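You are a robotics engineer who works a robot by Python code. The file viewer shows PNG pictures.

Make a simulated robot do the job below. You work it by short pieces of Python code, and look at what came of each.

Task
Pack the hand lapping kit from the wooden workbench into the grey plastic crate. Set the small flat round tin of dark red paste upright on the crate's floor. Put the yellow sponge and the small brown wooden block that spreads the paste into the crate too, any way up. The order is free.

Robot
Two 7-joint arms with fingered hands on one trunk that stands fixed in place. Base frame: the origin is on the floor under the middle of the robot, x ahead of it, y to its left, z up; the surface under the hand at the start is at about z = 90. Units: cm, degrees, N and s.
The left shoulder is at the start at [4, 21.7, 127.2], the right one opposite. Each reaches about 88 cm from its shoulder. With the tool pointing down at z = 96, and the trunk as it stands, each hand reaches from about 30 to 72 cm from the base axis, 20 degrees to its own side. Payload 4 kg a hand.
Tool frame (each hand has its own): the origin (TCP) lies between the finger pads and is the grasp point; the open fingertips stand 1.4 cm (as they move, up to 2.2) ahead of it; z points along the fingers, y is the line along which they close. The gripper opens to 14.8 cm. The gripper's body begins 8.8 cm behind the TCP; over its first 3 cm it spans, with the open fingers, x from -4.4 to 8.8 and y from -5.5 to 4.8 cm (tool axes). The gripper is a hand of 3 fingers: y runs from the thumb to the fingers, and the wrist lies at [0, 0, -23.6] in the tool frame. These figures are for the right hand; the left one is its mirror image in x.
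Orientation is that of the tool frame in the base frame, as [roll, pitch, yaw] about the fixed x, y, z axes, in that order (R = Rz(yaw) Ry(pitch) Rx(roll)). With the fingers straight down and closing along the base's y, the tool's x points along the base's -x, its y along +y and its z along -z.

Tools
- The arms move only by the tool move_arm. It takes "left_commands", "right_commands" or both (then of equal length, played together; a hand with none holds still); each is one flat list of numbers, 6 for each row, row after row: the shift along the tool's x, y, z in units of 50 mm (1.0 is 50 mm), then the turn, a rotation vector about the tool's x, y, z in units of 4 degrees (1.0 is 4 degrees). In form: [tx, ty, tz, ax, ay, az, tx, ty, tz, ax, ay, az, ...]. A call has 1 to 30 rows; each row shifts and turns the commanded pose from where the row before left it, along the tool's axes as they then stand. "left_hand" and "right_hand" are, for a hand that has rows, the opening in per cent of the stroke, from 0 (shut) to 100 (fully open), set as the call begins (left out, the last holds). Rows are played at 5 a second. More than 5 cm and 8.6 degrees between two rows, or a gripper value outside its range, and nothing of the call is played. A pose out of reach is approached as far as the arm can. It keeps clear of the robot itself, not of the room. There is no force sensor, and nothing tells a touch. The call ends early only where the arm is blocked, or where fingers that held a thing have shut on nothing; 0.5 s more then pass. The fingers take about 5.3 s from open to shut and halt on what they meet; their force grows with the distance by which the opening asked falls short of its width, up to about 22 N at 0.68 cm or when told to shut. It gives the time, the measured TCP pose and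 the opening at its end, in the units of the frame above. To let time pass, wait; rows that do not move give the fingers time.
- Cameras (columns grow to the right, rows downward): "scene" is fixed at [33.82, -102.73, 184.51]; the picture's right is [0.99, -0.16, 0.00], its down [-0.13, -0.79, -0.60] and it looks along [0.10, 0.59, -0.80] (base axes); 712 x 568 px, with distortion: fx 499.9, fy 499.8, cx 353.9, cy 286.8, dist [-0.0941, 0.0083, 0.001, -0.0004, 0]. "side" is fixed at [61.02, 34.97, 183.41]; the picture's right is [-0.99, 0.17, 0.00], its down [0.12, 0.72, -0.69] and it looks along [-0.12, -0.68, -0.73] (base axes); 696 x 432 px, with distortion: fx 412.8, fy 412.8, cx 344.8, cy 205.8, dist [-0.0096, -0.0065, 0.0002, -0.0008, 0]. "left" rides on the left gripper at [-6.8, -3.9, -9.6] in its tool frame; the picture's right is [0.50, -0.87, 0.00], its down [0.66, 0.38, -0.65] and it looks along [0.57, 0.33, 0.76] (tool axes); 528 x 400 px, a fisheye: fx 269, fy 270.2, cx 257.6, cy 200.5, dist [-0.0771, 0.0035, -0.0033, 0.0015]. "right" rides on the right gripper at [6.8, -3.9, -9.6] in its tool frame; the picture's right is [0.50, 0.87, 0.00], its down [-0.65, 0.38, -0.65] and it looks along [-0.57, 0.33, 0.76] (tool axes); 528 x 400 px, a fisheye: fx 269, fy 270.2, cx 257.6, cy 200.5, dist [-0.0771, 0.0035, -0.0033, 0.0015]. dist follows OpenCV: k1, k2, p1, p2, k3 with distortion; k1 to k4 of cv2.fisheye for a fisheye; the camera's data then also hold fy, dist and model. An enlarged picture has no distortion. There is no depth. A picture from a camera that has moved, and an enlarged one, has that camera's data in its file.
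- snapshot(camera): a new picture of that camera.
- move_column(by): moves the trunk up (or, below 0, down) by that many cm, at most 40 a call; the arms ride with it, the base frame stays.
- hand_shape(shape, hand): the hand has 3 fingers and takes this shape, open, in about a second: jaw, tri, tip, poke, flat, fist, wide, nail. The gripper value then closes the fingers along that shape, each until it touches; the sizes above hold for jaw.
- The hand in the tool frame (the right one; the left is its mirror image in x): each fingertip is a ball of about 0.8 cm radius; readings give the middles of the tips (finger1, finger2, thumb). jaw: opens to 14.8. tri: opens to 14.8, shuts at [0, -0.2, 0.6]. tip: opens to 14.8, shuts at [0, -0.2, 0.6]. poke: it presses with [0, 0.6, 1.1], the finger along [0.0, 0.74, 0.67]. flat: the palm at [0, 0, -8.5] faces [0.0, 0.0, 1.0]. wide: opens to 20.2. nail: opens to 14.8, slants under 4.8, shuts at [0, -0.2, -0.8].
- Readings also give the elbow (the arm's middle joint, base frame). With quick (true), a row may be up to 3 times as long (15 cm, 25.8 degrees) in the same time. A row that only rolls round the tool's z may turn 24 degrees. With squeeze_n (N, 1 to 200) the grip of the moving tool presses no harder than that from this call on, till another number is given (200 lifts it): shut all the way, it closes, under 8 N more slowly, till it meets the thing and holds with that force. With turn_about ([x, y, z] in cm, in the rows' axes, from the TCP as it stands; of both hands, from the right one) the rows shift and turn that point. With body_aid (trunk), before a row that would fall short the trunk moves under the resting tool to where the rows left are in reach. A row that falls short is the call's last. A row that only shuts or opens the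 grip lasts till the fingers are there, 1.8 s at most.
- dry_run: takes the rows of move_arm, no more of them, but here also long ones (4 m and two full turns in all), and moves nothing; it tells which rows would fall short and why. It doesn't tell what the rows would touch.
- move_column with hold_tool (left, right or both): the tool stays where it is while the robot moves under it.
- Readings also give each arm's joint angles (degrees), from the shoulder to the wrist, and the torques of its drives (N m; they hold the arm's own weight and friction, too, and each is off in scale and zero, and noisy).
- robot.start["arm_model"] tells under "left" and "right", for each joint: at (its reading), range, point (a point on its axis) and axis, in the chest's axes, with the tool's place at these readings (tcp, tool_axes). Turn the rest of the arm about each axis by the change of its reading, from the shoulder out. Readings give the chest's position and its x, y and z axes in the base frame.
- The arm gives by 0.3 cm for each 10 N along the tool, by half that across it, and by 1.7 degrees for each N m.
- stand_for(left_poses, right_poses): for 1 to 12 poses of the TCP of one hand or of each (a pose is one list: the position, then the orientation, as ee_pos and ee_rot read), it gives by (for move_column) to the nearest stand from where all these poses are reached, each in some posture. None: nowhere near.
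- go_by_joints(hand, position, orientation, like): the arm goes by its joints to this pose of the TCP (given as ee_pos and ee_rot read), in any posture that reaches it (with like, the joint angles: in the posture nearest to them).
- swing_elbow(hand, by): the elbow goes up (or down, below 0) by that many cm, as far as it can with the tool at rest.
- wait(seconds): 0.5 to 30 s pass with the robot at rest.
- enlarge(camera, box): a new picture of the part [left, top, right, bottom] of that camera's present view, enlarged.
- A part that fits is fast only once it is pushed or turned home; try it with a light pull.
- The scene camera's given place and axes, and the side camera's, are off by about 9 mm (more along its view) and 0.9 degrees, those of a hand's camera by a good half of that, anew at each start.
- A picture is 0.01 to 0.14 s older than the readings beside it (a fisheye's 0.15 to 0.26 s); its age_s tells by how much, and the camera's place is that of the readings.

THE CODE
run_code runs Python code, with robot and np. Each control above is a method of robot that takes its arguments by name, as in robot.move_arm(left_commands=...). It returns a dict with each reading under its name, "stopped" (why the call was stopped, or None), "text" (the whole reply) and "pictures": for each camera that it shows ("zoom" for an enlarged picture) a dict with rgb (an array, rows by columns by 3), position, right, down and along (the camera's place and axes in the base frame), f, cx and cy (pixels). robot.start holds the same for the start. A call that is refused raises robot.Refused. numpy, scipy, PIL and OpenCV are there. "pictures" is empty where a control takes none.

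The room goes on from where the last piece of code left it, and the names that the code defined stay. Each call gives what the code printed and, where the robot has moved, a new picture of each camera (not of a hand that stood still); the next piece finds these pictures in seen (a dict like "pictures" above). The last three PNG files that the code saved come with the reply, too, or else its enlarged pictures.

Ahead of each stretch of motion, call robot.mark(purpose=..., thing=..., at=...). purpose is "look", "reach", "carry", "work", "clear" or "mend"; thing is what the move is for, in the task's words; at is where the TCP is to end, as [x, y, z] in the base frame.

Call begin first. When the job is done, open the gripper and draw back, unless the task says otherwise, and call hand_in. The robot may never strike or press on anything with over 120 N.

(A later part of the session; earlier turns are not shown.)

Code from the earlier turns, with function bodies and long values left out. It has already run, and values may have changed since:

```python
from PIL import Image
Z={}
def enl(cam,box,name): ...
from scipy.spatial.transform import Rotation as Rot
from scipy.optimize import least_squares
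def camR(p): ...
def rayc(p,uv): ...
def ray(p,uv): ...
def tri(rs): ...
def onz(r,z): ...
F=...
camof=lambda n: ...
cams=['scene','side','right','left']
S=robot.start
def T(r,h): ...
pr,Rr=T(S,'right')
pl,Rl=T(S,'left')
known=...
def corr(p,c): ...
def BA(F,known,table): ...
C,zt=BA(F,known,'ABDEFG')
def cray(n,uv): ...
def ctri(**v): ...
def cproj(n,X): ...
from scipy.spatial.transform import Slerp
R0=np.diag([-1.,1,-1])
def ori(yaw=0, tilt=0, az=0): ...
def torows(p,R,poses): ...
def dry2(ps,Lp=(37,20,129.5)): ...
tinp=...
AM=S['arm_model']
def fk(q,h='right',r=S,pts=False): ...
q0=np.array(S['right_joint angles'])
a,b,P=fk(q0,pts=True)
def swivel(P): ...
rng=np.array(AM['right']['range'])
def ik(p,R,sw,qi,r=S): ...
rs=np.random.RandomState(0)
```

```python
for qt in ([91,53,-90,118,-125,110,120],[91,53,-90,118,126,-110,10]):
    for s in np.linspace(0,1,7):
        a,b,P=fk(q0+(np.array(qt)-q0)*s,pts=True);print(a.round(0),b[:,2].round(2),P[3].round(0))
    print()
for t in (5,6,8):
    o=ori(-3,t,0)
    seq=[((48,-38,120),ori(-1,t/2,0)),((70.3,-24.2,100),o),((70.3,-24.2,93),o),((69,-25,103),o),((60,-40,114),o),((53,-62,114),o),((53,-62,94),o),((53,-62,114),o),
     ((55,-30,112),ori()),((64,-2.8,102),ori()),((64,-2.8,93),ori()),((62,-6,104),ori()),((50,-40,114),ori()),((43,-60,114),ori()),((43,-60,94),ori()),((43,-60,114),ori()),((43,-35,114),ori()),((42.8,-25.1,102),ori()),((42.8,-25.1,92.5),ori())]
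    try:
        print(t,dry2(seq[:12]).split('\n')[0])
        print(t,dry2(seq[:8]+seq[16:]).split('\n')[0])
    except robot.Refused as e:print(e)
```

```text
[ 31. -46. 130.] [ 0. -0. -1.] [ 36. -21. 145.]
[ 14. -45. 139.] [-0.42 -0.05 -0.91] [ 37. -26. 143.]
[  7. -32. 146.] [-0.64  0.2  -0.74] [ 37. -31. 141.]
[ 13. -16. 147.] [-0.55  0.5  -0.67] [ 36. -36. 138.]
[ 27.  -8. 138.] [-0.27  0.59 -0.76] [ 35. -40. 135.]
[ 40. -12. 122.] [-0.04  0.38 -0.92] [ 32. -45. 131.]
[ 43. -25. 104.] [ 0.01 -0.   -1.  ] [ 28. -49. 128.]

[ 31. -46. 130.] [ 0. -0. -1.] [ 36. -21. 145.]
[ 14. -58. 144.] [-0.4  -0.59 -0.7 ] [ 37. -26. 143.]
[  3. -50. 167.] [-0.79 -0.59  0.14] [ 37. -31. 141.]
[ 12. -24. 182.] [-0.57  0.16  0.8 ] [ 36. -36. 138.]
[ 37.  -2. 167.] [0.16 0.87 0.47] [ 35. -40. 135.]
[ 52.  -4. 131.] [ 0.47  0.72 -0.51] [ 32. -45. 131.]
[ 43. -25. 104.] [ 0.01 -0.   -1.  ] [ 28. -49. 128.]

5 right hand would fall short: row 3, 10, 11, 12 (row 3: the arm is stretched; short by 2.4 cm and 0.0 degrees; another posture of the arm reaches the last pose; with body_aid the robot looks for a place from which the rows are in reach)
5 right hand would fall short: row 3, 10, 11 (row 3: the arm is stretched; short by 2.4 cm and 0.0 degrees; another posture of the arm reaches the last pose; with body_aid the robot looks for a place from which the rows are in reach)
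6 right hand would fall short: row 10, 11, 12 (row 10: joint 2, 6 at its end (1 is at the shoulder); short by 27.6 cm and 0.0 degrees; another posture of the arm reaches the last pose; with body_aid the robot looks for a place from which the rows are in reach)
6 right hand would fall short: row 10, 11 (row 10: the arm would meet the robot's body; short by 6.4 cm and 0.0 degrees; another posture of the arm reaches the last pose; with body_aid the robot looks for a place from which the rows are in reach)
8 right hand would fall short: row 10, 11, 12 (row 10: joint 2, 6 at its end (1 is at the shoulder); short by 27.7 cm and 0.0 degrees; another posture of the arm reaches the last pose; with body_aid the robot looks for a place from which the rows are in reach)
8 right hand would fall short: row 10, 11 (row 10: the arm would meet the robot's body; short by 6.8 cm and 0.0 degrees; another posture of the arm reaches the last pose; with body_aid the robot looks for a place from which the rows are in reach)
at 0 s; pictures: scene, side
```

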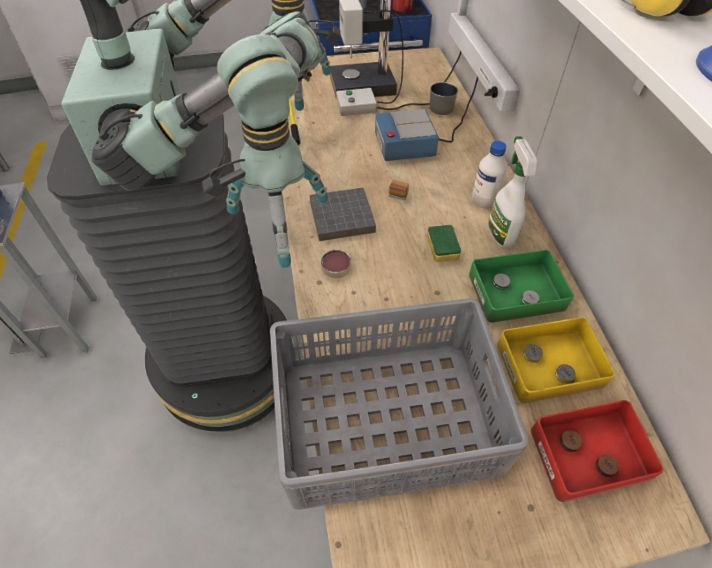

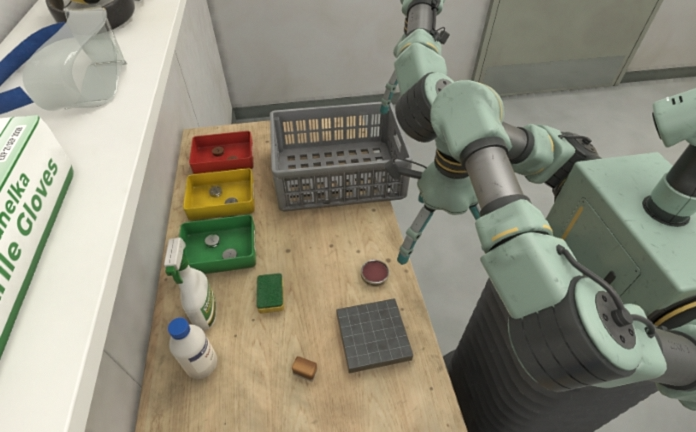

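```python
qo=np.array([91,53,-90,118,-125,110,120.])
for nm,p,R in [('tin',(42.8,-25.1,92.5),ori()),('tin up',(43,-32,114),ori()),('over',(41,-69,112),ori()),('in',(41,-69,93),ori()),('blk',(64,-2.8,93),ori()),('blk5',(64,-2.8,93),ori(0,4,18)),('blkup',(60,-8,114),ori()),('blk60',(64,-2.8,93),ori(60,4,18))]:
    for sw in (65,90):
        q,e=ik(np.array(p,float),R,sw,qo);print(nm,sw,q.round(0),round(e,2))
qa,e=ik(np.array([53,-62,114.]),ori(-3,7,0),-85,q0);print(qa.round(0),e)
qb,e=ik(np.array([62,-6,110.]),ori(0,3,18),80,qo);print(qb.round(0),e)
for s in np.linspace(0,1,9):
    a,b,P=fk(qa+(qb-qa)*s,pts=True);print(a.round(0),b[:,2].round(2),P[3].round(0),P[5].round(0))
Z['s0']=S['pictures']['scene'];Z['d0']=S['pictures']['side']
print('spray top',ctri(s0=(525,148),d0=(176,250)),'bottle top',ctri(s0=(498,146),d0=(179,326)))
print('spray base',onz(cray('s0',(503,247)),zt).round(1),onz(cray('s0',(490,232)),zt).round(1))
print('green bin corner',ctri(s0=(472,260),d0=(255,259)))
for z in (140,150,155,160):print(z,onz(cray('s0',(560,0)),z).round(0),onz(cray('s0',(712,148)),z).round(0),onz(cray('d0',(183,0)),z).round(0),onz(cray('d0',(72,432)),z).round(0))
```

```text
tin 65 [  99.   46. -125.  115. -117.   72.  138.] 0.0
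tin 90 [  72.   52.  -88.  115. -136.  101.  122.] 0.0
tin up 65 [ 139.   52. -139.  112.  -92.   88.  108.] 0.0
tin up 90 [ 110.   60.  -97.  112. -117.  118.  102.] 0.0
over 65 [ 133.   68. -147.   51. -101.  106.   32.] 0.03
over 90 [ 115.   73. -111.   51. -127.  120.   27.] 0.0
in 65 [  88.   71. -115.   49.  -96.   82.   41.] 0.0
in 90 [  60.   71.  -65.   49. -124.   97.   37.] 0.0
blk 65 [  86.   -6. -117.   30.  -94.   88.   98.] 0.0
blk 90 [  81.   -4.  -93.   30. -122.   97.   95.] 0.0
blk5 65 [  88.   -1. -117.   43.  -95.   79.  109.] 0.0
blk5 90 [  81.    1.  -93.   43. -123.   92.  105.] 0.0
blkup 65 [ 110.   11. -112.   61.  -95.  102.  103.] 0.0
blkup 90 [  99.   13.  -88.   61. -126.  122.   97.] 0.0
blk60 65 [  88.   -1. -117.   43.  -95.   79.   49.] 0.0
blk60 90 [  81.    1.  -93.   43. -123.   92.   45.] 0.0
[101.  22.  87.  43.  50. 115. -10.] 2.1316282072803006e-14
[ 100.   10.  -98.   59. -113.  105.  105.] 2.1316282072803006e-14
[ 53. -62. 114.] [ 0.12  0.   -0.99] [ 36. -38. 134.] [ 50. -62. 137.]
[ 41. -70. 126.] [-0.36 -0.47 -0.81] [ 36. -37. 135.] [ 50. -59. 145.]
[ 33. -68. 146.] [-0.74 -0.62 -0.28] [ 37. -35. 136.] [ 50. -54. 152.]
[ 30. -53. 164.] [-0.9  -0.34  0.26] [ 37. -34. 137.] [ 52. -45. 158.]
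[ 34. -30. 171.] [-0.85  0.2   0.48] [ 38. -31. 137.] [ 54. -35. 159.]
[ 41.  -8. 164.] [-0.66  0.71  0.26] [ 39. -29. 136.] [ 56. -25. 158.]
[ 49.   5. 146.] [-0.4   0.88 -0.27] [ 39. -28. 135.] [ 58. -16. 152.]
[ 56.   5. 125.] [-0.16  0.6  -0.79] [ 40. -26. 134.] [ 60.  -9. 144.]
[ 62.  -6. 110.] [ 0.05  0.02 -1.  ] [ 40. -25. 133.] [ 61.  -6. 134.]
spray top (array([ 86.14, -20.43, 117.25]), [0.23, 0.23]) bottle top (array([ 86.54,  -8.19, 108.66]), [0.04, 0.03])
spray base [ 85.7 -25.8  90.5] [ 84.2 -20.3  90.5]
green bin corner (array([ 73.89, -32.41,  95.2 ]), [0.36, 0.36])
140 [ 98.   2. 140.] [ 99. -52. 140.] [ 85. -90. 140.] [ 85.  20. 140.]
150 [ 84. -21. 150.] [ 84. -63. 150.] [ 80. -61. 150.] [ 79.  23. 150.]
155 [ 76. -33. 155.] [ 77. -69. 155.] [ 77. -47. 155.] [ 76.  25. 155.]
160 [ 69. -45. 160.] [ 70. -74. 160.] [ 74. -32. 160.] [ 74.  27. 160.]
at 0 s; pictures: none, as the robot has not moved
```

```python
for sw in (-25,-30,-35,-40,-50):
    q,e=ik(np.array([42.8,-25.1,92.5]),ori(),sw,np.array([110,-10,140,110,0,60,0.]));print('tin',sw,q.round(0),round(e,2))
for sw in (-30,-40,-150,-170):
    q,e=ik(np.array([64,-2.8,93]),ori(),sw,np.array([90,-15,180+sw,30,-sw-30,100,80.]));print('blk',sw,q.round(0),round(e,2))
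def dev(qa,qb):
    A=fk(qa)[0];B=fk(qb)[0];u=B-A;m=0;zs=[]
    for s in np.linspace(0,1,13):
        a=fk(qa+(qb-qa)*s)[0];t=np.clip((a-A)@u/(u@u),0,1);m=max(m,np.linalg.norm(a-A-t*u));zs.append(a[2])
    return round(m,1),round(min(zs),1)
for nm,p in [('tin',(43,-26,106)),('sp',(66,-25,108)),('blk',(61,-6,108))]:
    for sw in (65,95):
        for qi in (qo,np.array([91,53,-90,118,126,-110,10.])):
            q,e=ik(np.array(p,float),ori(),sw,qi)
            print(nm,sw,q.round(0),round(e,2),dev(q0,q),dev(qa,q))
```

```text
tin -25 [112. -23. 147. 114.  76.  46.  -1.] 0.27
tin -30 [112. -23. 147. 114.  76.  46.  -1.] 0.27
tin -35 [112. -23. 147. 114.  76.  46.  -2.] 0.27
tin -40 [112. -23. 147. 114.  76.  46.  -2.] 0.27
tin -50 [112. -23. 147. 114.  76.  46.  -2.] 0.27
blk -30 [ 89. -23. 147.  24.  12.  82.  76.] 0.26
blk -40 [ 88. -23. 143.  22.  14.  84.  75.] 0.32
blk -150 [ 68. -23.  23.  30. 111. 117.  60.] 0.0
blk -170 [ 67. -18.   3.  30. 129. 120.  64.] 0.0
tin 65 [ 122.   48. -129.  117. -100.   80.  127.] 0.0 (np.float64(47.2), np.float64(106.0)) (np.float64(71.0), np.float64(106.0))
tin 65 [ 122.   48. -129.  117.  126.  -80.   -7.] 0.0 (np.float64(68.4), np.float64(106.0)) (np.float64(83.9), np.float64(106.0))
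tin 95 [  88.   54.  -82.  117. -128.  118.  114.] 0.0 (np.float64(37.2), np.float64(106.0)) (np.float64(60.1), np.float64(106.0))
tin 95 [  88.   54.  -82.  117.  131. -118.   13.] 0.0 (np.float64(59.0), np.float64(106.0)) (np.float64(71.5), np.float64(106.0))
sp 65 [ 102.   20. -117.   42.  -97.  101.   77.] 0.0 (np.float64(54.7), np.float64(108.0)) (np.float64(65.3), np.float64(108.0))
sp 65 [ 102.   20. -117.   42.  146. -101.  -40.] 0.0 (np.float64(72.3), np.float64(108.0)) (np.float64(65.6), np.float64(108.0))
sp 95 [  92.   21.  -85.   42. -133.  118.   71.] 0.0 (np.float64(49.9), np.float64(108.0)) (np.float64(59.7), np.float64(108.0))
sp 95 [  92.   21.  -85.   42.  127. -118.  -29.] 0.0 (np.float64(67.7), np.float64(108.0)) (np.float64(60.1), np.float64(108.0))
blk 65 [ 104.    8. -113.   58.  -96.   96.  106.] 0.0 (np.float64(53.8), np.float64(108.0)) (np.float64(66.6), np.float64(108.0))
blk 65 [ 104.    8. -113.   58.  143.  -96.  -15.] 0.0 (np.float64(73.2), np.float64(108.0)) (np.float64(70.9), np.float64(108.0))
blk 95 [  92.   10.  -84.   58. -132.  119.   99.] 0.0 (np.float64(48.0), np.float64(108.0)) (np.float64(59.6), np.float64(108.0))
blk 95 [  92.   10.  -84.   58.  128. -119.   -1.] 0.0 (np.float64(68.6), np.float64(108.0)) (np.float64(64.5), np.float64(108.0))
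at 0 s; pictures: none, as the robot has not moved
```

```python
from scipy.ndimage import gaussian_filter1d
last=S
def plan(p0,Ra,wps,Rb=None,vmax=4.2,acc=1.4,blend=3.0,vend=None,rspan=(0,1)):
    pts=np.array([p0]+list(wps),float);d=np.r_[0,np.cumsum(np.linalg.norm(np.diff(pts,axis=0),axis=1))]
    n=max(int(d[-1]/.05),4);s=np.linspace(0,d[-1],n);P=np.c_[[np.interp(s,d,pts[:,i]) for i in range(3)]].T
    if len(wps)>1 and blend>0:
        E=np.r_[2*P[0]-P[:0:-1],P,2*P[-1]-P[-2::-1]]
        P=gaussian_filter1d(E,blend/.05,axis=0)[n-1:2*n-1]
    s=np.r_[0,np.cumsum(np.linalg.norm(np.diff(P,axis=0),axis=1))];L=s[-1]
    dec=acc if vend is None else vend
    sm=(s[1:]+s[:-1])/2
    v=np.minimum(vmax,np.minimum(np.sqrt(2*acc*sm),np.sqrt(2*dec*(L-sm))))
    t=np.r_[0,np.cumsum(np.diff(s)/v)]
    Rb=Ra if Rb is None else Rb
    ang=np.degrees(Rot.from_matrix(Ra.T@Rb).magnitude())
    N=int(max(np.ceil(t[-1]),np.ceil(ang*1.5/7.5/(rspan[1]-rspan[0])),1))
    sl=Slerp([0,1],Rot.from_matrix([Ra,Rb]));out=[]
    for k in range(1,N+1):
        sk=np.interp(t[-1]*k/N,t,s);u=np.clip((k/N-rspan[0])/(rspan[1]-rspan[0]),0,1)
        out.append((np.array([np.interp(sk,s,P[:,i]) for i in range(3)]),sl(3*u*u-2*u**3).as_matrix()))
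    return out
def show(r,h='right'):
    print('t',r['time_s'],'stopped',r['stopped'],{k[len(h)+1:]:v for k,v in r.items() if k.startswith(h)},r.get('chest position'))
def go(wps,Rb=None,h='right',hand=None,sq=None,dry=False,pad=0,**kw):
    global last
    p,R=T(last,h);ps=plan(p,R,wps,Rb,**kw);rows=torows(p,R,ps)+[0.]*6*pad
    t=robot.dry_run(**{h+'_commands':rows})['text']
    if dry or 'fall short' in t:
        print(len(ps),t);
        if dry: print(np.round([a for a,b in ps],1).tolist());return
        raise RuntimeError('short')
    a={h+'_commands':rows}
    if hand is not None:a[h+'_hand']=hand
    if sq is not None:a['squeeze_n']=sq
    last=robot.move_arm(**a);show(last,h);return last
robot.mark(purpose='clear',thing='left hand out of the way to the tin and the wooden block',at=[37,18,129.5])
go([(37,18,129.5)],h='left')
qt,e=ik(np.array([42.8,-26,113]),ori(),80,qo);print(qt.round(0))
robot.mark(purpose='reach',thing='tin of dark red paste',at=[42.8,-26,113])
try:
    last=robot.go_by_joints(hand='right',position=[42.8,-26,113],orientation=[180,0,180],like=[float(v) for v in qt]);print(last['text'])
except robot.Refused as e:print('refused',e)
```

```text
t 3.1 stopped None {'ee_pos': [37.17, 18.16, 129.59], 'ee_rot': [-180.0, -0.3, -179.9], 'grip_width': 14.78, 'shape': 'jaw', 'fingertips': [[-7.12, 4.13, 0.57], [7.05, 4.12, 0.59], [-0.02, -8.28, 0.57]], 'joint angles': [124.4, 40.7, -83.9, 111.2, -103.7, 133.7, -62.4], 'joint torques': [15.16, -2.32, 4.49, -3.42, 0.14, -0.1, -0.01], 'elbow': [28.34, 43.34, 144.36], "joints allow a turn about the tool's z of": [110.0, -250.0]} [0.59, -0.0, 127.1]
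[ 117.   52. -109.  115. -106.  104.  117.]
time_s: 10.5
left_ee_pos: [37.2, 18.12, 129.59]
left_ee_rot: [-180.0, -0.3, -179.9]
left_grip_width: 14.78
left_shape: jaw
left_fingertips: [[-7.12, 4.13, 0.57], [7.05, 4.12, 0.59], [-0.02, -8.28, 0.57]]
left_joint angles: [124.4, 40.8, -83.9, 111.2, -103.7, 133.7, -62.4]
left_joint torques: [14.76, -1.69, 4.19, -3.68, 0.0, -0.09, -0.06]
left_elbow: [28.34, 43.34, 144.36]
right_ee_pos: [42.72, -25.9, 113.04]
right_ee_rot: [180.0, 0.2, 180.0]
right_grip_width: 14.78
right_shape: jaw
right_fingertips: [[7.16, 4.04, 0.57], [-7.04, 4.03, 0.6], [0.0, -8.13, 0.66]]
right_joint angles: [116.2, 52.6, -106.4, 116.5, -107.5, 105.6, 118.0]
right_joint torques: [8.58, -4.42, 5.77, -1.47, 0.03, 0.04, 0.05]
right_elbow: [26.46, -48.51, 137.23]
trunk travel left (down, up): [-44.1, 6.4]
chest position: [0.49, 0.03, 127.2]
chest axes: [[1.0, 0.0, -0.004], [0.0, 1.0, 0.0004], [0.004, -0.0004, 1.0]]
at 10 s; pictures: scene, right, left, side
```

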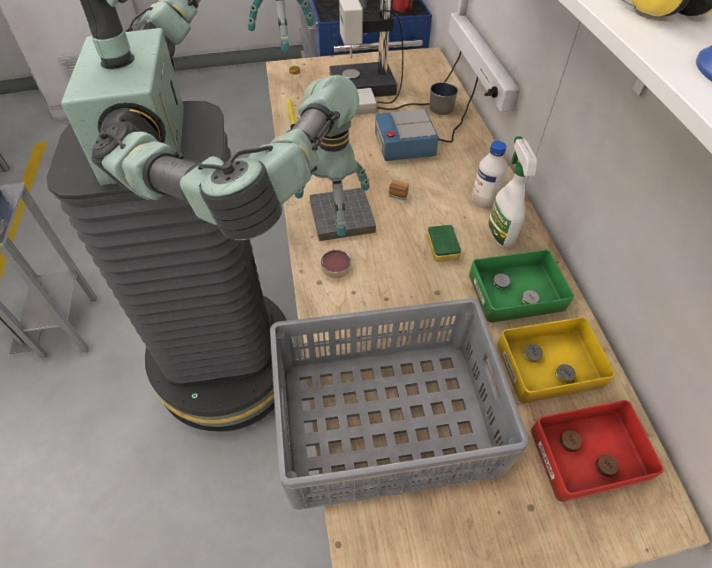

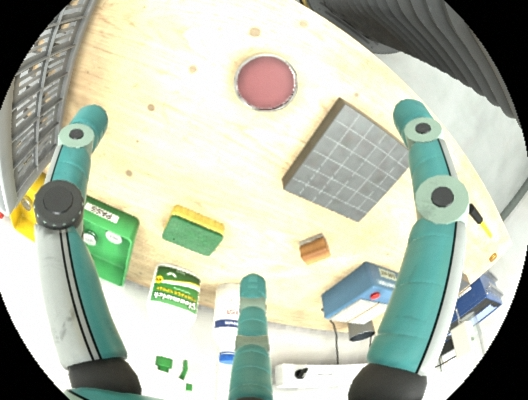

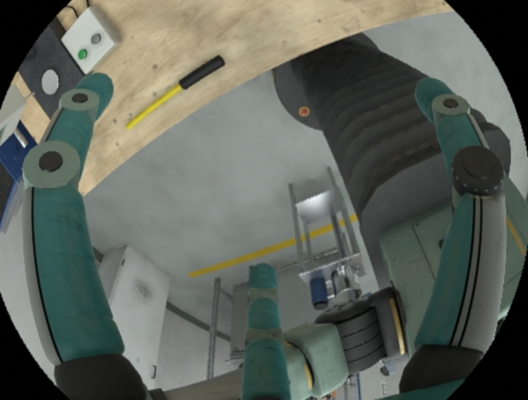

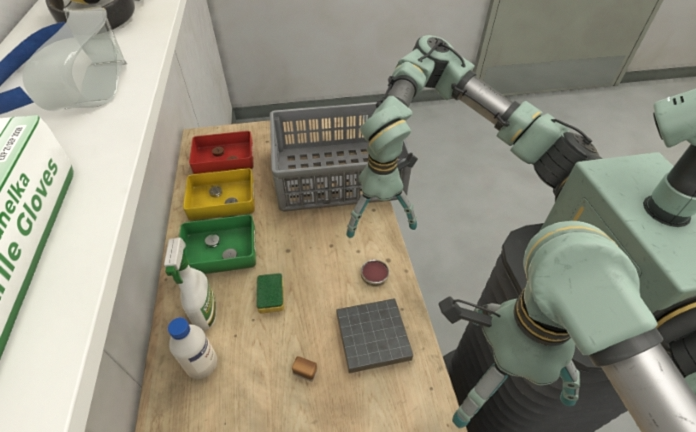

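```python
enl('scene',[265,45,335,130],'s_x')
enl('right',[140,10,420,230],'r2')
enl('side',[330,160,440,260],'d_f2')
```

```text
s_x (571, 712, 3) {'position': array([  33.82, -102.73,  184.51]), 'right': array([ 0.987 , -0.1605,  0.    ]), 'down': array([-0.1284, -0.7896, -0.6   ]), 'along': array([ 0.0963,  0.5922, -0.8   ]), 'f': 3166.7, 'cx': 705.4, 'cy': 1574.9, 'age_s': 0.097}
r2 (528, 528, 3) {'position': array([ 35.82, -29.96, 122.72]), 'right': array([-0.4991,  0.8665,  0.0011]), 'down': array([0.6554, 0.3767, 0.6546]), 'along': array([ 0.5669,  0.3275, -0.7559]), 'f': 317.6, 'cx': 202.8, 'cy': 432.9, 'age_s': 0.24}
d_f2 (434, 696, 3) {'position': array([ 61.02,  34.97, 183.41]), 'right': array([-0.9857,  0.1687,  0.    ]), 'down': array([ 0.1224,  0.7151, -0.6883]), 'along': array([-0.1161, -0.6784, -0.7255]), 'f': 1790.8, 'cx': 173.3, 'cy': 198.8, 'age_s': 0.054}
at 10 s; pictures: s_x.png, r2.png, d_f2.png
```

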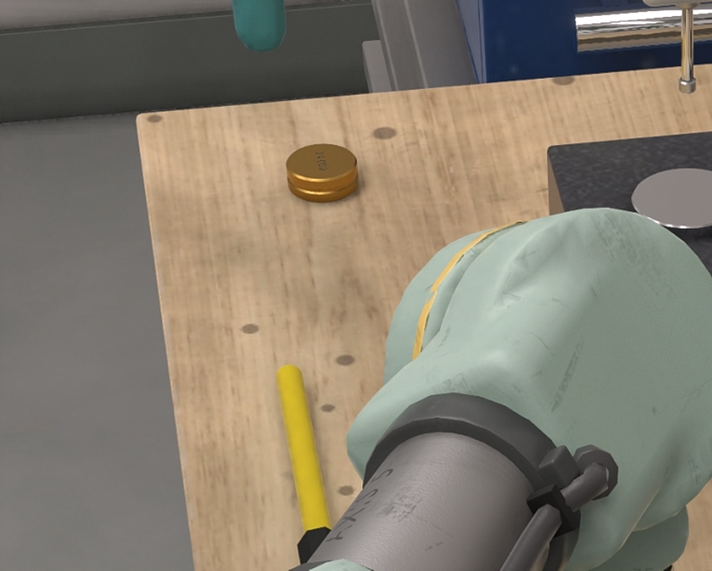

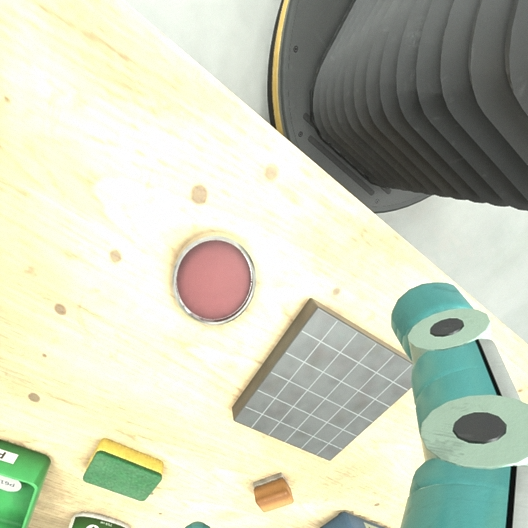

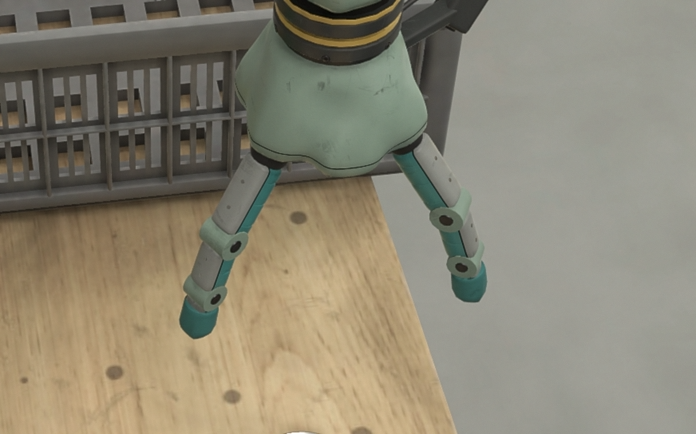

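```python
for k,uv in dict(A=(199,194.5),B=(115.5,256),D=(34,397.5),E=(336,291.5),F=(270.5,173.5),p1=(317,306),p2=(235,420),p3=(330,460),tin=(214.5,280.5)).items():F[k]['r2']=uv
F['C']=dict(r2=(60.5,309),r0=(58,183),s1=(339,567.5),d_f2=(115,373))
F['B']['d_f2']=(232.5,397)
p,R=T(last,'right')
known+=[('d_f2',(469,287),p+R@last['right_fingertips'][0]),('d_f2',(198,323),p+R@last['right_fingertips'][1])]
def BA(F,known,table):
    keys=list(F)
    shots=sorted({tuple(Z[n]['position']) for k in F for n in F[k] if n[0] in 'rl'})
    nk=24+3*len(keys)
    x0=np.concatenate([np.zeros(24)]+[tri([ray(Z[c],uv) for c,uv in F[k].items()])[0] for k in keys]+[np.zeros(6*len(shots)),[90.]])
    D={(n,uv):rayc(Z[n],uv) for k in F for n,uv in F[k].items()};D.update({(n,uv):rayc(Z[n],uv) for n,uv,X in known})
    def res(x):
        C={c:x[6*i:6*i+6] for i,c in enumerate(cams)};r=[]
        for c in cams:
            s=1 if c in('scene','side') else .55
            r+=list(C[c][:3]/(np.array([.5,.5,.8])*s))+list(C[c][3:]/(.55*s))
        N={s:x[nk+6*i:nk+6*i+6] for i,s in enumerate(shots)}
        for s in shots:r+=list(N[s][:3]/.1)+list(N[s][3:]/.15)
        cache={}
        def ob(n,uv,X,sg):
            if n not in cache: cache[n]=corr(Z[n],C[camof(n)]+N.get(tuple(Z[n]['position']),0))
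            o,R=cache[n];v=R.T@(X-o)
            return list(np.cross(v,D[(n,uv)])/sg)
        for i,k in enumerate(keys):
            X=x[24+3*i:27+3*i]
            for n,uv in F[k].items(): r+=ob(n,uv,X,.08)
            if k in table: r.append((X[2]-x[-1])/.03)
        for n,uv,X in known: r+=ob(n,uv,X,.25)
        r.append((x[-1]-90)/.6)
        return np.array(r)
    s=least_squares(res,x0);x=s.x
    C={c:x[6*i:6*i+6] for i,c in enumerate(cams)}
    print('cost',s.cost,'table',x[-1],'+-',np.sqrt(np.linalg.inv(s.jac.T@s.jac)[-1,-1]))
    for c in cams:print(c,C[c].round(2))
    for i,k in enumerate(keys):print(k,x[24+3*i:27+3*i].round(2))
    return C,x[-1]
C,zt=BA(F,known,list('ABCDEFG'))
seq=[((42.8,-25.1,92.8),ori()),((42.8,-27,108),ori()),((42.5,-40,114),ori()),((41,-69,114),ori()),((41,-69,93.3),ori()),((41,-69,114),ori()),((55,-40,114),ori(-3,4,0)),((70.3,-24.2,100),ori(-3,7,0)),((70.3,-24.2,93),ori(-3,7,0))]
print(robot.dry_run(right_commands=torows(p,R,seq))['text'])
```

```text
cost 22.32574645984569 table 90.4254378326933 +- 0.20269243421092478
scene [-0.42 -0.18 -0.2   0.47  0.44  0.44]
side [ 0.6   0.1   0.1  -0.16 -0.33 -0.13]
right [-0.04 -0.01  0.33  0.18 -0.08  0.41]
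left [-0.07  0.49  0.98 -0.61  0.08 -0.21]
A [ 37.97 -29.05  90.42]
B [ 45.5  -33.41  90.42]
D [ 64.94 -36.85  90.43]
E [ 37.97 -13.92  90.42]
F [ 34.01 -24.82  90.43]
G [ 79.1  -13.67  90.42]
p1 [ 39.64 -15.73  92.99]
p2 [ 54.36 -15.12  93.06]
p3 [53.89 -0.42 93.01]
p4 [39.09 -0.97 93.  ]
tin [ 42.63 -24.88  92.4 ]
C [ 52.71 -36.56  90.43]
every row is in reach
right fingertips at the last pose, as now bent (base frame): [[63.6, -19.8, 91.5], [77.6, -20.6, 93.1], [70.0, -32.5, 92.2]]
at 10 s; pictures: scene, side
```

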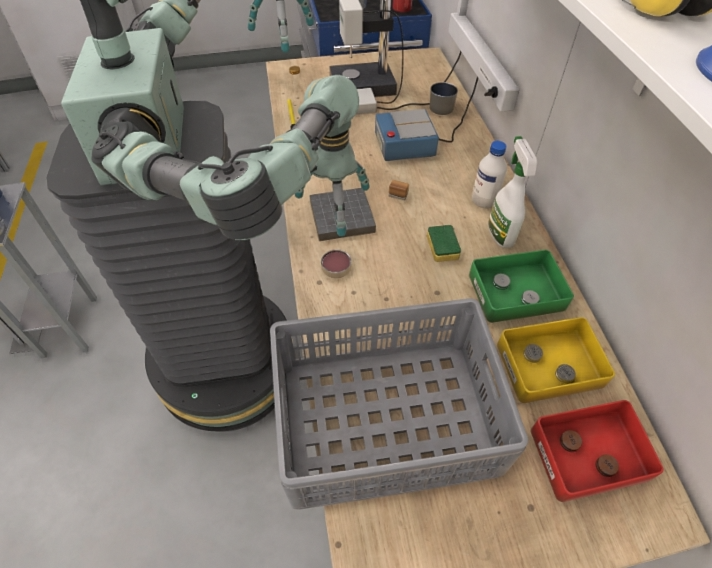

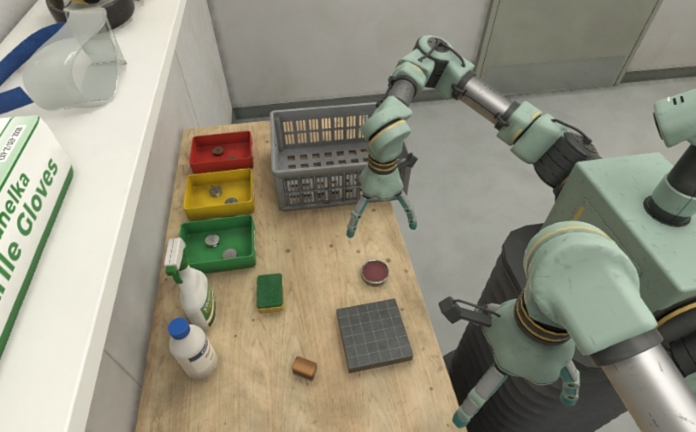

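```python
cmd=[np.array([42.8,-26,113.]),ori()]
def go(wps,Rb=None,hand=None,sq=None,dry=False,pad=0,pre=0,**kw):
    global last,cmd
    p,R=cmd;ps=plan(p,R,wps,Rb,**kw);rows=[0.]*6*pre+torows(p,R,ps)+[0.]*6*pad
    t=robot.dry_run(right_commands=rows)['text']
    if dry or 'fall short' in t:
        print(len(ps),t);
        if dry: print(np.round([a for a,b in ps],1).tolist());return
        raise RuntimeError('short')
    a={'right_commands':rows}
    if hand is not None:a['right_hand']=hand
    if sq is not None:a['squeeze_n']=sq
    last=robot.move_arm(**a);cmd=list(ps[-1]);show(last);return last
robot.mark(purpose='reach',thing='tin of dark red paste',at=[42.65,-24.9,92.9])
go([(42.65,-24.9,96)],ori(),hand=66)
enl('right',[130,0,400,220],'r3')
enl('side',[335,215,425,300],'d3')
enl('scene',[295,205,380,290],'s3')
```

```text
t 12.5 stopped None {'ee_pos': [42.54, -24.75, 95.99], 'ee_rot': [180.0, 0.1, 180.0], 'grip_width': 9.8, 'shape': 'jaw', 'fingertips': [[4.85, 2.83, 0.58], [-4.93, 2.81, 0.53], [-0.03, -5.71, 0.62]], 'joint angles': [94.2, 50.8, -110.8, 118.3, -121.7, 87.0, 132.6], 'joint torques': [8.45, 0.15, 6.03, 0.54, -0.03, -0.08, -0.09], 'elbow': [29.23, -48.32, 128.22], "joints allow a turn about the tool's z of": [70.0, -310.0]} [0.51, 0.08, 127.21]
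r3 (528, 528, 3) {'position': array([ 35.58, -28.69, 105.65]), 'right': array([-0.4992,  0.8665,  0.0013]), 'down': array([0.6556, 0.3768, 0.6543]), 'along': array([ 0.5666,  0.3274, -0.7562]), 'f': 326.7, 'cx': 242.9, 'cy': 450.1, 'age_s': 0.219}
d3 (434, 696, 3) {'position': array([ 61.02,  34.97, 183.41]), 'right': array([-0.9857,  0.1687,  0.    ]), 'down': array([ 0.1224,  0.7151, -0.6883]), 'along': array([-0.1161, -0.6784, -0.7255]), 'f': 2106.4, 'cx': 168.0, 'cy': -46.9, 'age_s': 0.1}
s3 (571, 712, 3) {'position': array([  33.82, -102.73,  184.51]), 'right': array([ 0.987 , -0.1605,  0.    ]), 'down': array([-0.1284, -0.7896, -0.6   ]), 'along': array([ 0.0963,  0.5922, -0.8   ]), 'f': 3344.5, 'cx': 466.3, 'cy': 549.5, 'age_s': 0.076}
at 13 s; pictures: scene, right, side, r3.png, d3.png, s3.png
```

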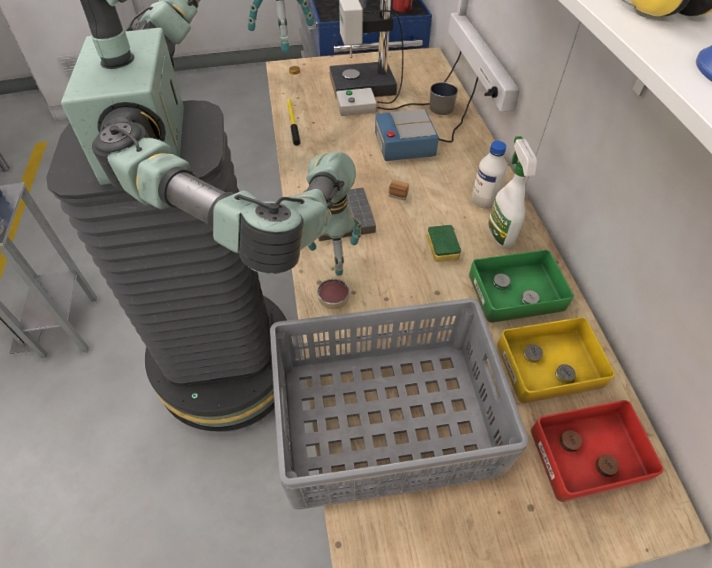

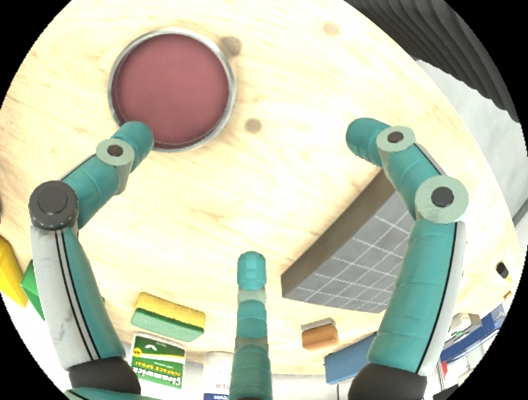

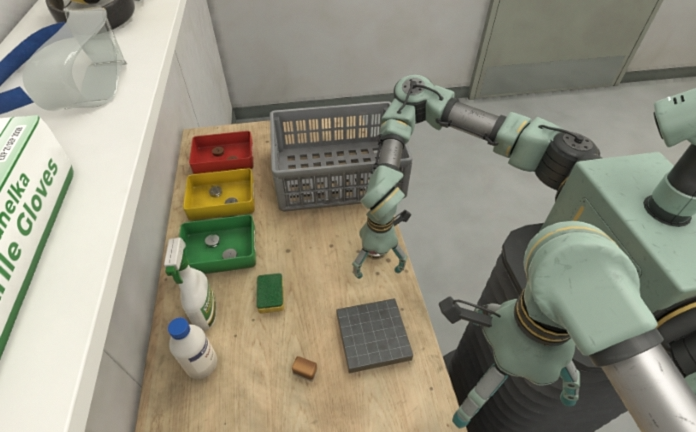

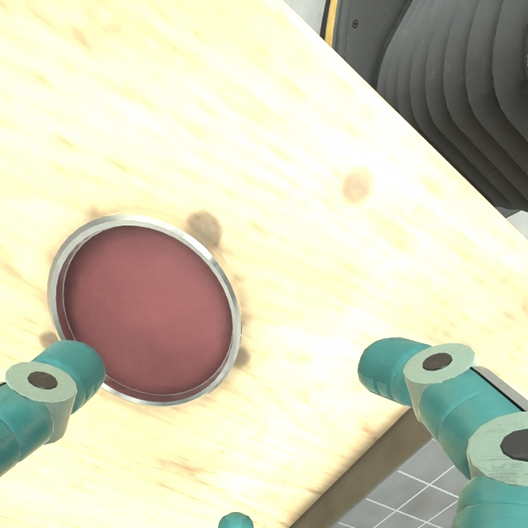

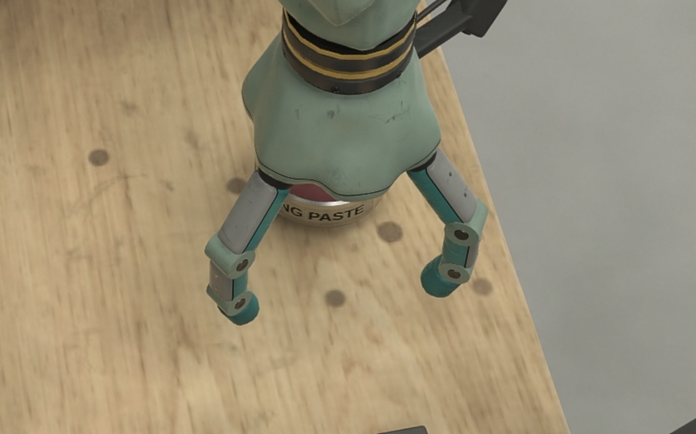

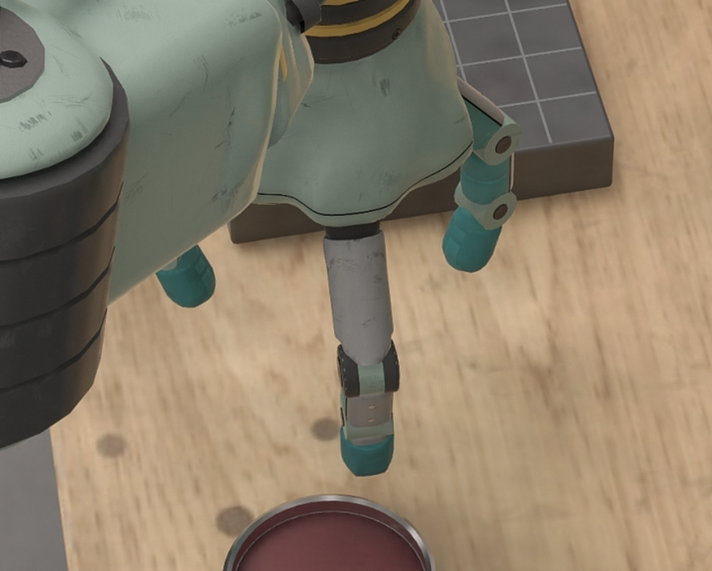

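```python
F['F']['r3']=(357,186);F['A']['r3']=(204,229)
F['A']['d3']=(389,232);F['F']['d3']=(482,287);F['C']['d3']=(98.5,157.5)
F['A']['s3']=(235,521);F['F']['s3']=(111,445)
p,R=T(last,'right');ft=[p+R@f for f in last['right_fingertips']]
known+=[('d3',(439,279),ft[0]),('d3',(241,307),ft[1]),('s3',(191,284),ft[0]),('s3',(467,249),ft[1]),('s3',(367,452),ft[2])]
C,zt=BA(F,known,list('ABCDEFG'))
enl('scene',[303,265,363,320],'s4')
enl('right',[95,15,265,165],'r4')
from PIL import ImageDraw
for k in ('scene','side'):
    a=np.abs(seen[k]['rgb'].astype(int)-S['pictures'][k]['rgb'].astype(int)).clip(0,85)*3
    if k=='scene':Image.fromarray(a.astype(np.uint8)).save('diff.png')
```

```text
cost 25.41563670557405 table 90.3462981688068 +- 0.14457230664580567
scene [-0.43 -0.14 -0.11  0.53  0.44  0.44]
side [ 0.54  0.03 -0.06 -0.28 -0.3  -0.14]
right [ 0.06  0.02  0.37  0.17 -0.05  0.43]
left [-0.15  0.51  1.02 -0.63  0.02 -0.26]
A [ 37.99 -28.89  90.34]
B [ 45.53 -33.25  90.34]
D [ 64.99 -36.69  90.35]
E [ 37.99 -13.74  90.35]
F [ 34.02 -24.65  90.34]
G [ 79.17 -13.5   90.35]
p1 [ 39.66 -15.56  92.93]
p2 [ 54.39 -14.95  93.  ]
p3 [53.93 -0.24 92.97]
p4 [39.11 -0.79 92.95]
tin [ 42.66 -24.72  92.33]
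C [ 52.75 -36.42  90.35]
s4 (571, 712, 3) {'position': array([  33.82, -102.73,  184.51]), 'right': array([ 0.987 , -0.1605,  0.    ]), 'down': array([-0.1284, -0.7896, -0.6   ]), 'along': array([ 0.0963,  0.5922, -0.8   ]), 'f': 5181.0, 'cx': 572.9, 'cy': 226.0, 'age_s': 0.076}
r4 (528, 528, 3) {'position': array([ 35.59, -28.7 , 105.64]), 'right': array([-0.4992,  0.8665,  0.0013]), 'down': array([0.6556, 0.3768, 0.6544]), 'along': array([ 0.5666,  0.3275, -0.7561]), 'f': 509.8, 'cx': 510.2, 'cy': 587.4, 'age_s': 0.219}
at 13 s; pictures: s4.png, r4.png, diff.png
```

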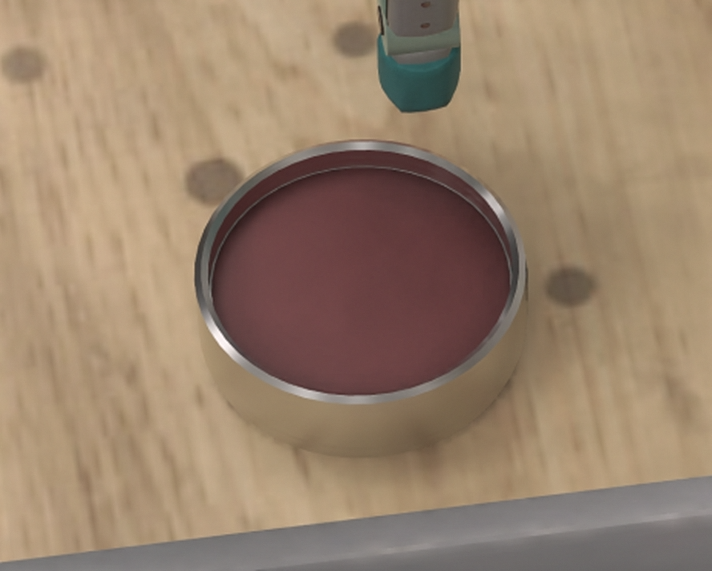

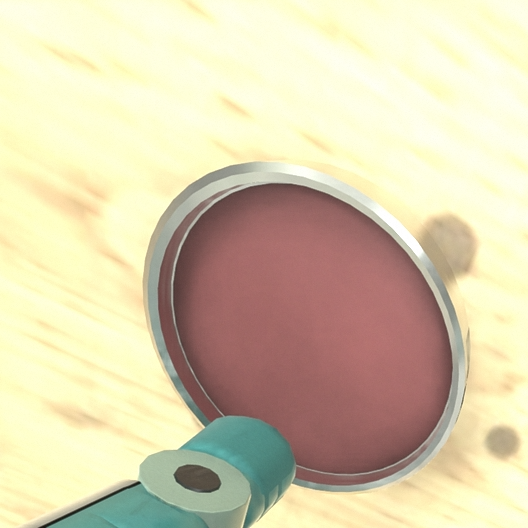

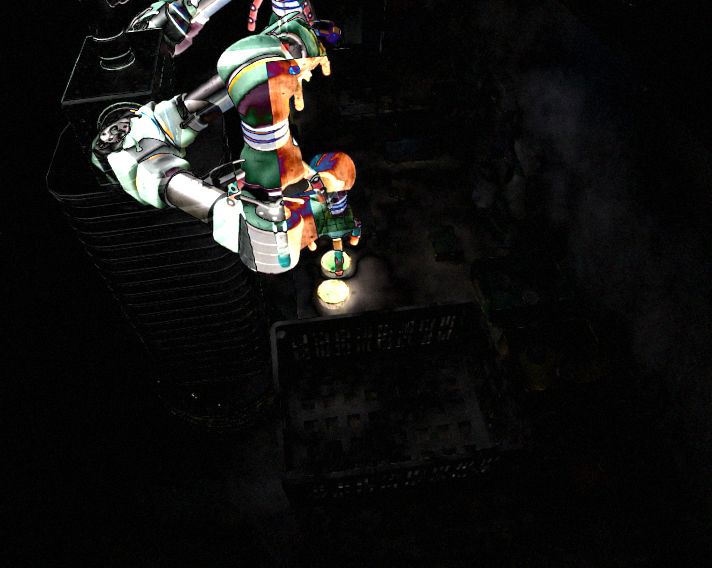

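```python
def circ(n,uvs,z):
    P=np.array([onz(cray(n,uv),z)[:2] for uv in uvs]);A=np.c_[2*P,np.ones(len(P))]
    s=np.linalg.lstsq(A,(P**2).sum(1),rcond=None)[0];return s[:2].round(2),round(float(np.sqrt(s[2]+s[:2]@s[:2])),2)
for z in (92.0,92.3,92.6):
    print(z,circ('s4',[(195,275),(361,140),(527,272),(358,405)],z),circ('r4',[(143,290),(275,161),(469,365),(345,492),(182,194),(400,222),(432,457),(170,388)],z))
print('base front',onz(cray('s4',(365,457)),zt))
```

```text
92.0 (array([ 40.79, -33.23]), 3.71) (array([ 41.65, -30.78]), 3.82)
92.3 (array([ 40.77, -33.46]), 3.7) (array([ 41.52, -30.73]), 3.73)
92.6 (array([ 40.75, -33.68]), 3.69) (array([ 41.39, -30.68]), 3.65)
base front [ 40.24892016 -37.14254205  90.34629817]
at 13 s; pictures: none, as the robot has not moved
```

```python
last=robot.wait(seconds=0.5);show(last)
enl('scene',[298,260,368,325],'s4')
enl('right',[70,0,265,165],'r4')
enl('side',[335,215,425,300],'d4')
```

```text
t 13.2 stopped None {'ee_pos': [42.56, -24.78, 95.96], 'ee_rot': [180.0, 0.1, 180.0], 'grip_width': 9.8, 'shape': 'jaw', 'fingertips': [[4.85, 2.83, 0.58], [-4.93, 2.81, 0.53], [-0.03, -5.71, 0.62]], 'joint angles': [94.2, 50.8, -110.8, 118.2, -121.7, 87.0, 132.6], 'joint torques': [9.26, -0.42, 5.16, 0.4, -0.09, 0.03, -0.02], 'elbow': [29.23, -48.32, 128.22]} [0.51, 0.08, 127.21]
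s4 (571, 712, 3) {'position': array([  33.82, -102.73,  184.51]), 'right': array([ 0.987 , -0.1605,  0.    ]), 'down': array([-0.1284, -0.7896, -0.6   ]), 'along': array([ 0.0963,  0.5922, -0.8   ]), 'f': 4383.4, 'cx': 539.4, 'cy': 235.6, 'age_s': 0.053}
r4 (528, 528, 3) {'position': array([ 35.59, -28.71, 105.64]), 'right': array([-0.4989,  0.8667,  0.0014]), 'down': array([0.6558, 0.3765, 0.6543]), 'along': array([ 0.5667,  0.3273, -0.7562]), 'f': 242.0, 'cx': 518.9, 'cy': 518.9, 'age_s': 0.229}
d4 (434, 696, 3) {'position': array([ 61.02,  34.97, 183.41]), 'right': array([-0.9857,  0.1687,  0.    ]), 'down': array([ 0.1224,  0.7151, -0.6883]), 'along': array([-0.1161, -0.6784, -0.7255]), 'f': 2106.4, 'cx': 168.0, 'cy': -46.9, 'age_s': 0.076}
at 13 s; pictures: scene, side, s4.png, r4.png, d4.png
```

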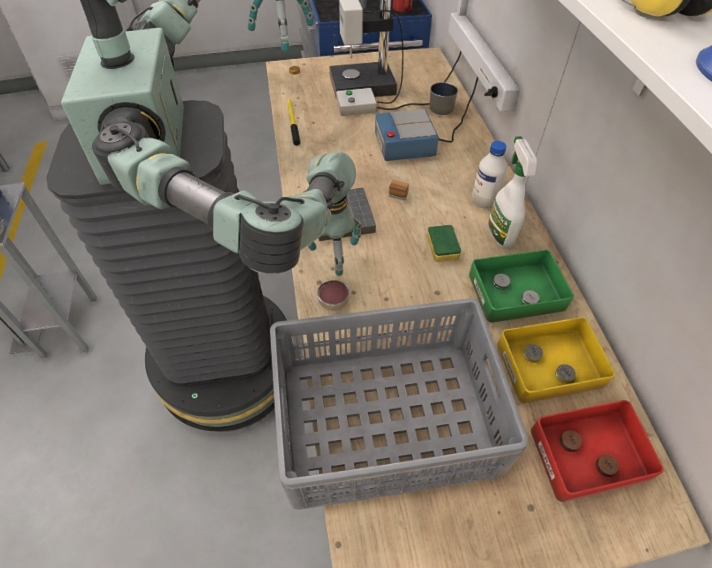

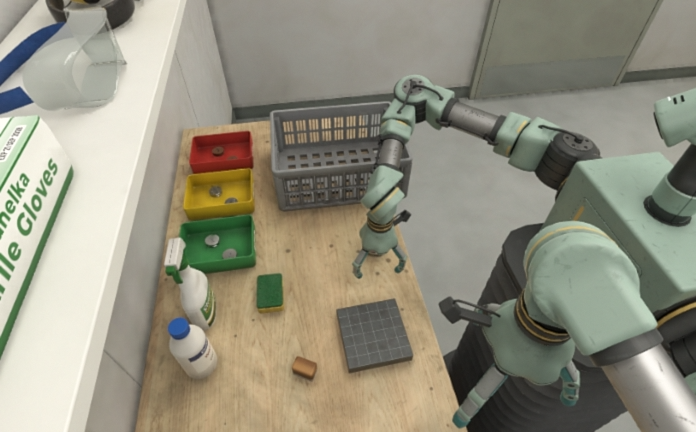

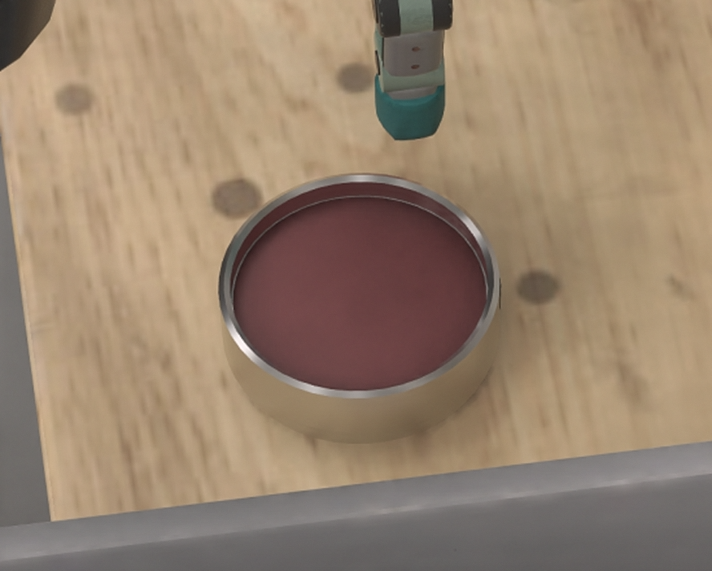

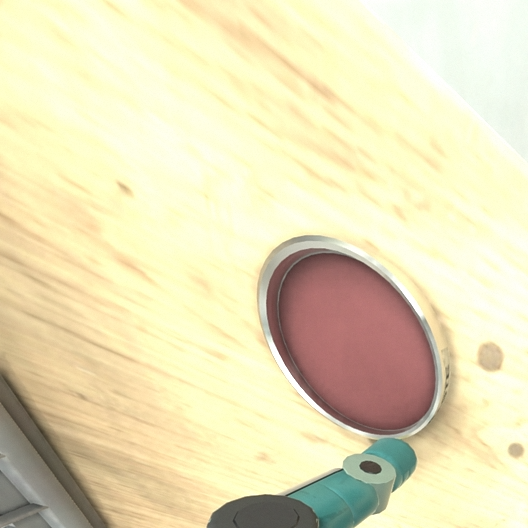

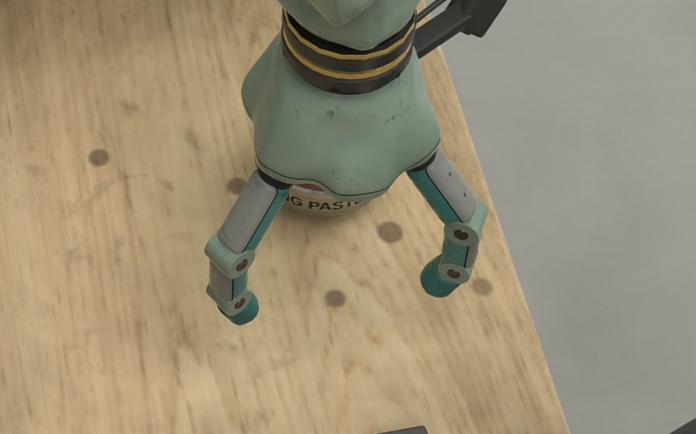

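```python
for z in (92.0,92.3,92.6):
    print(z,circ('s4',[(219,288),(361,173),(501,287),(358,399)],z),circ('r4',[(258,295),(313,235),(447,380),(392,438),(275,248),(400,277),(433,423),(302,396)],z))
print('base front',onz(cray('s4',(362,443)),zt))
print(onz(cray('r4',(490,357)),zt),onz(cray('s4',(237,198)),zt),ctri(r4=(516,450),s4=(354,78),d4=(335,298)))
```

```text
92.0 (array([ 40.74, -33.59]), 3.72) (array([ 40.88, -33.99]), 3.87)
92.3 (array([ 40.71, -33.82]), 3.71) (array([ 40.76, -33.87]), 3.78)
92.6 (array([ 40.69, -34.04]), 3.7) (array([ 40.65, -33.75]), 3.69)
base front [ 40.15410304 -37.51248482  90.34629817]
[ 38.06857495 -28.86406139  90.34629817] [ 37.98873211 -28.9025919   90.34629817] (array([ 41.81, -25.22,  90.35]), [0.06, 0.06, 0.01])
at 13 s; pictures: none, as the robot has not moved
```

```python
robot.mark(purpose='reach',thing='tin of dark red paste',at=[40.8,-33.95,92.1])
go([(40.8,-33.95,96.3),(40.8,-33.95,92.1)],ori(),blend=1.0,vend=.6)
enl('right',[130,60,400,290],'r5')
enl('scene',[298,250,368,325],'s5')
```

```text
t 15.2 stopped None {'ee_pos': [40.67, -33.95, 92.07], 'ee_rot': [180.0, 0.2, 180.0], 'grip_width': 9.8, 'shape': 'jaw', 'fingertips': [[4.85, 2.83, 0.58], [-4.93, 2.81, 0.53], [-0.03, -5.71, 0.62]], 'joint angles': [92.5, 63.2, -115.7, 115.9, -123.0, 80.7, 121.4], 'joint torques': [7.05, -1.06, 5.05, 0.25, -0.07, -0.07, 0.02], 'elbow': [22.81, -53.18, 126.73], "joints allow a turn about the tool's z of": [60.0, -300.0]} [0.47, -0.01, 126.98]
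r5 (528, 528, 3) {'position': array([ 33.88, -38.03, 101.72]), 'right': array([-0.4999,  0.8661,  0.0021]), 'down': array([0.6553, 0.3767, 0.6548]), 'along': array([ 0.5663,  0.3286, -0.7559]), 'f': 402.9, 'cx': 244.7, 'cy': 322.4, 'age_s': 0.241}
s5 (571, 712, 3) {'position': array([  33.82, -102.73,  184.51]), 'right': array([ 0.987 , -0.1605,  0.    ]), 'down': array([-0.1284, -0.7896, -0.6   ]), 'along': array([ 0.0963,  0.5922, -0.8   ]), 'f': 3798.6, 'cx': 515.0, 'cy': 280.3, 'age_s': 0.099}
at 15 s; pictures: scene, right, side, r5.png, s5.png
```

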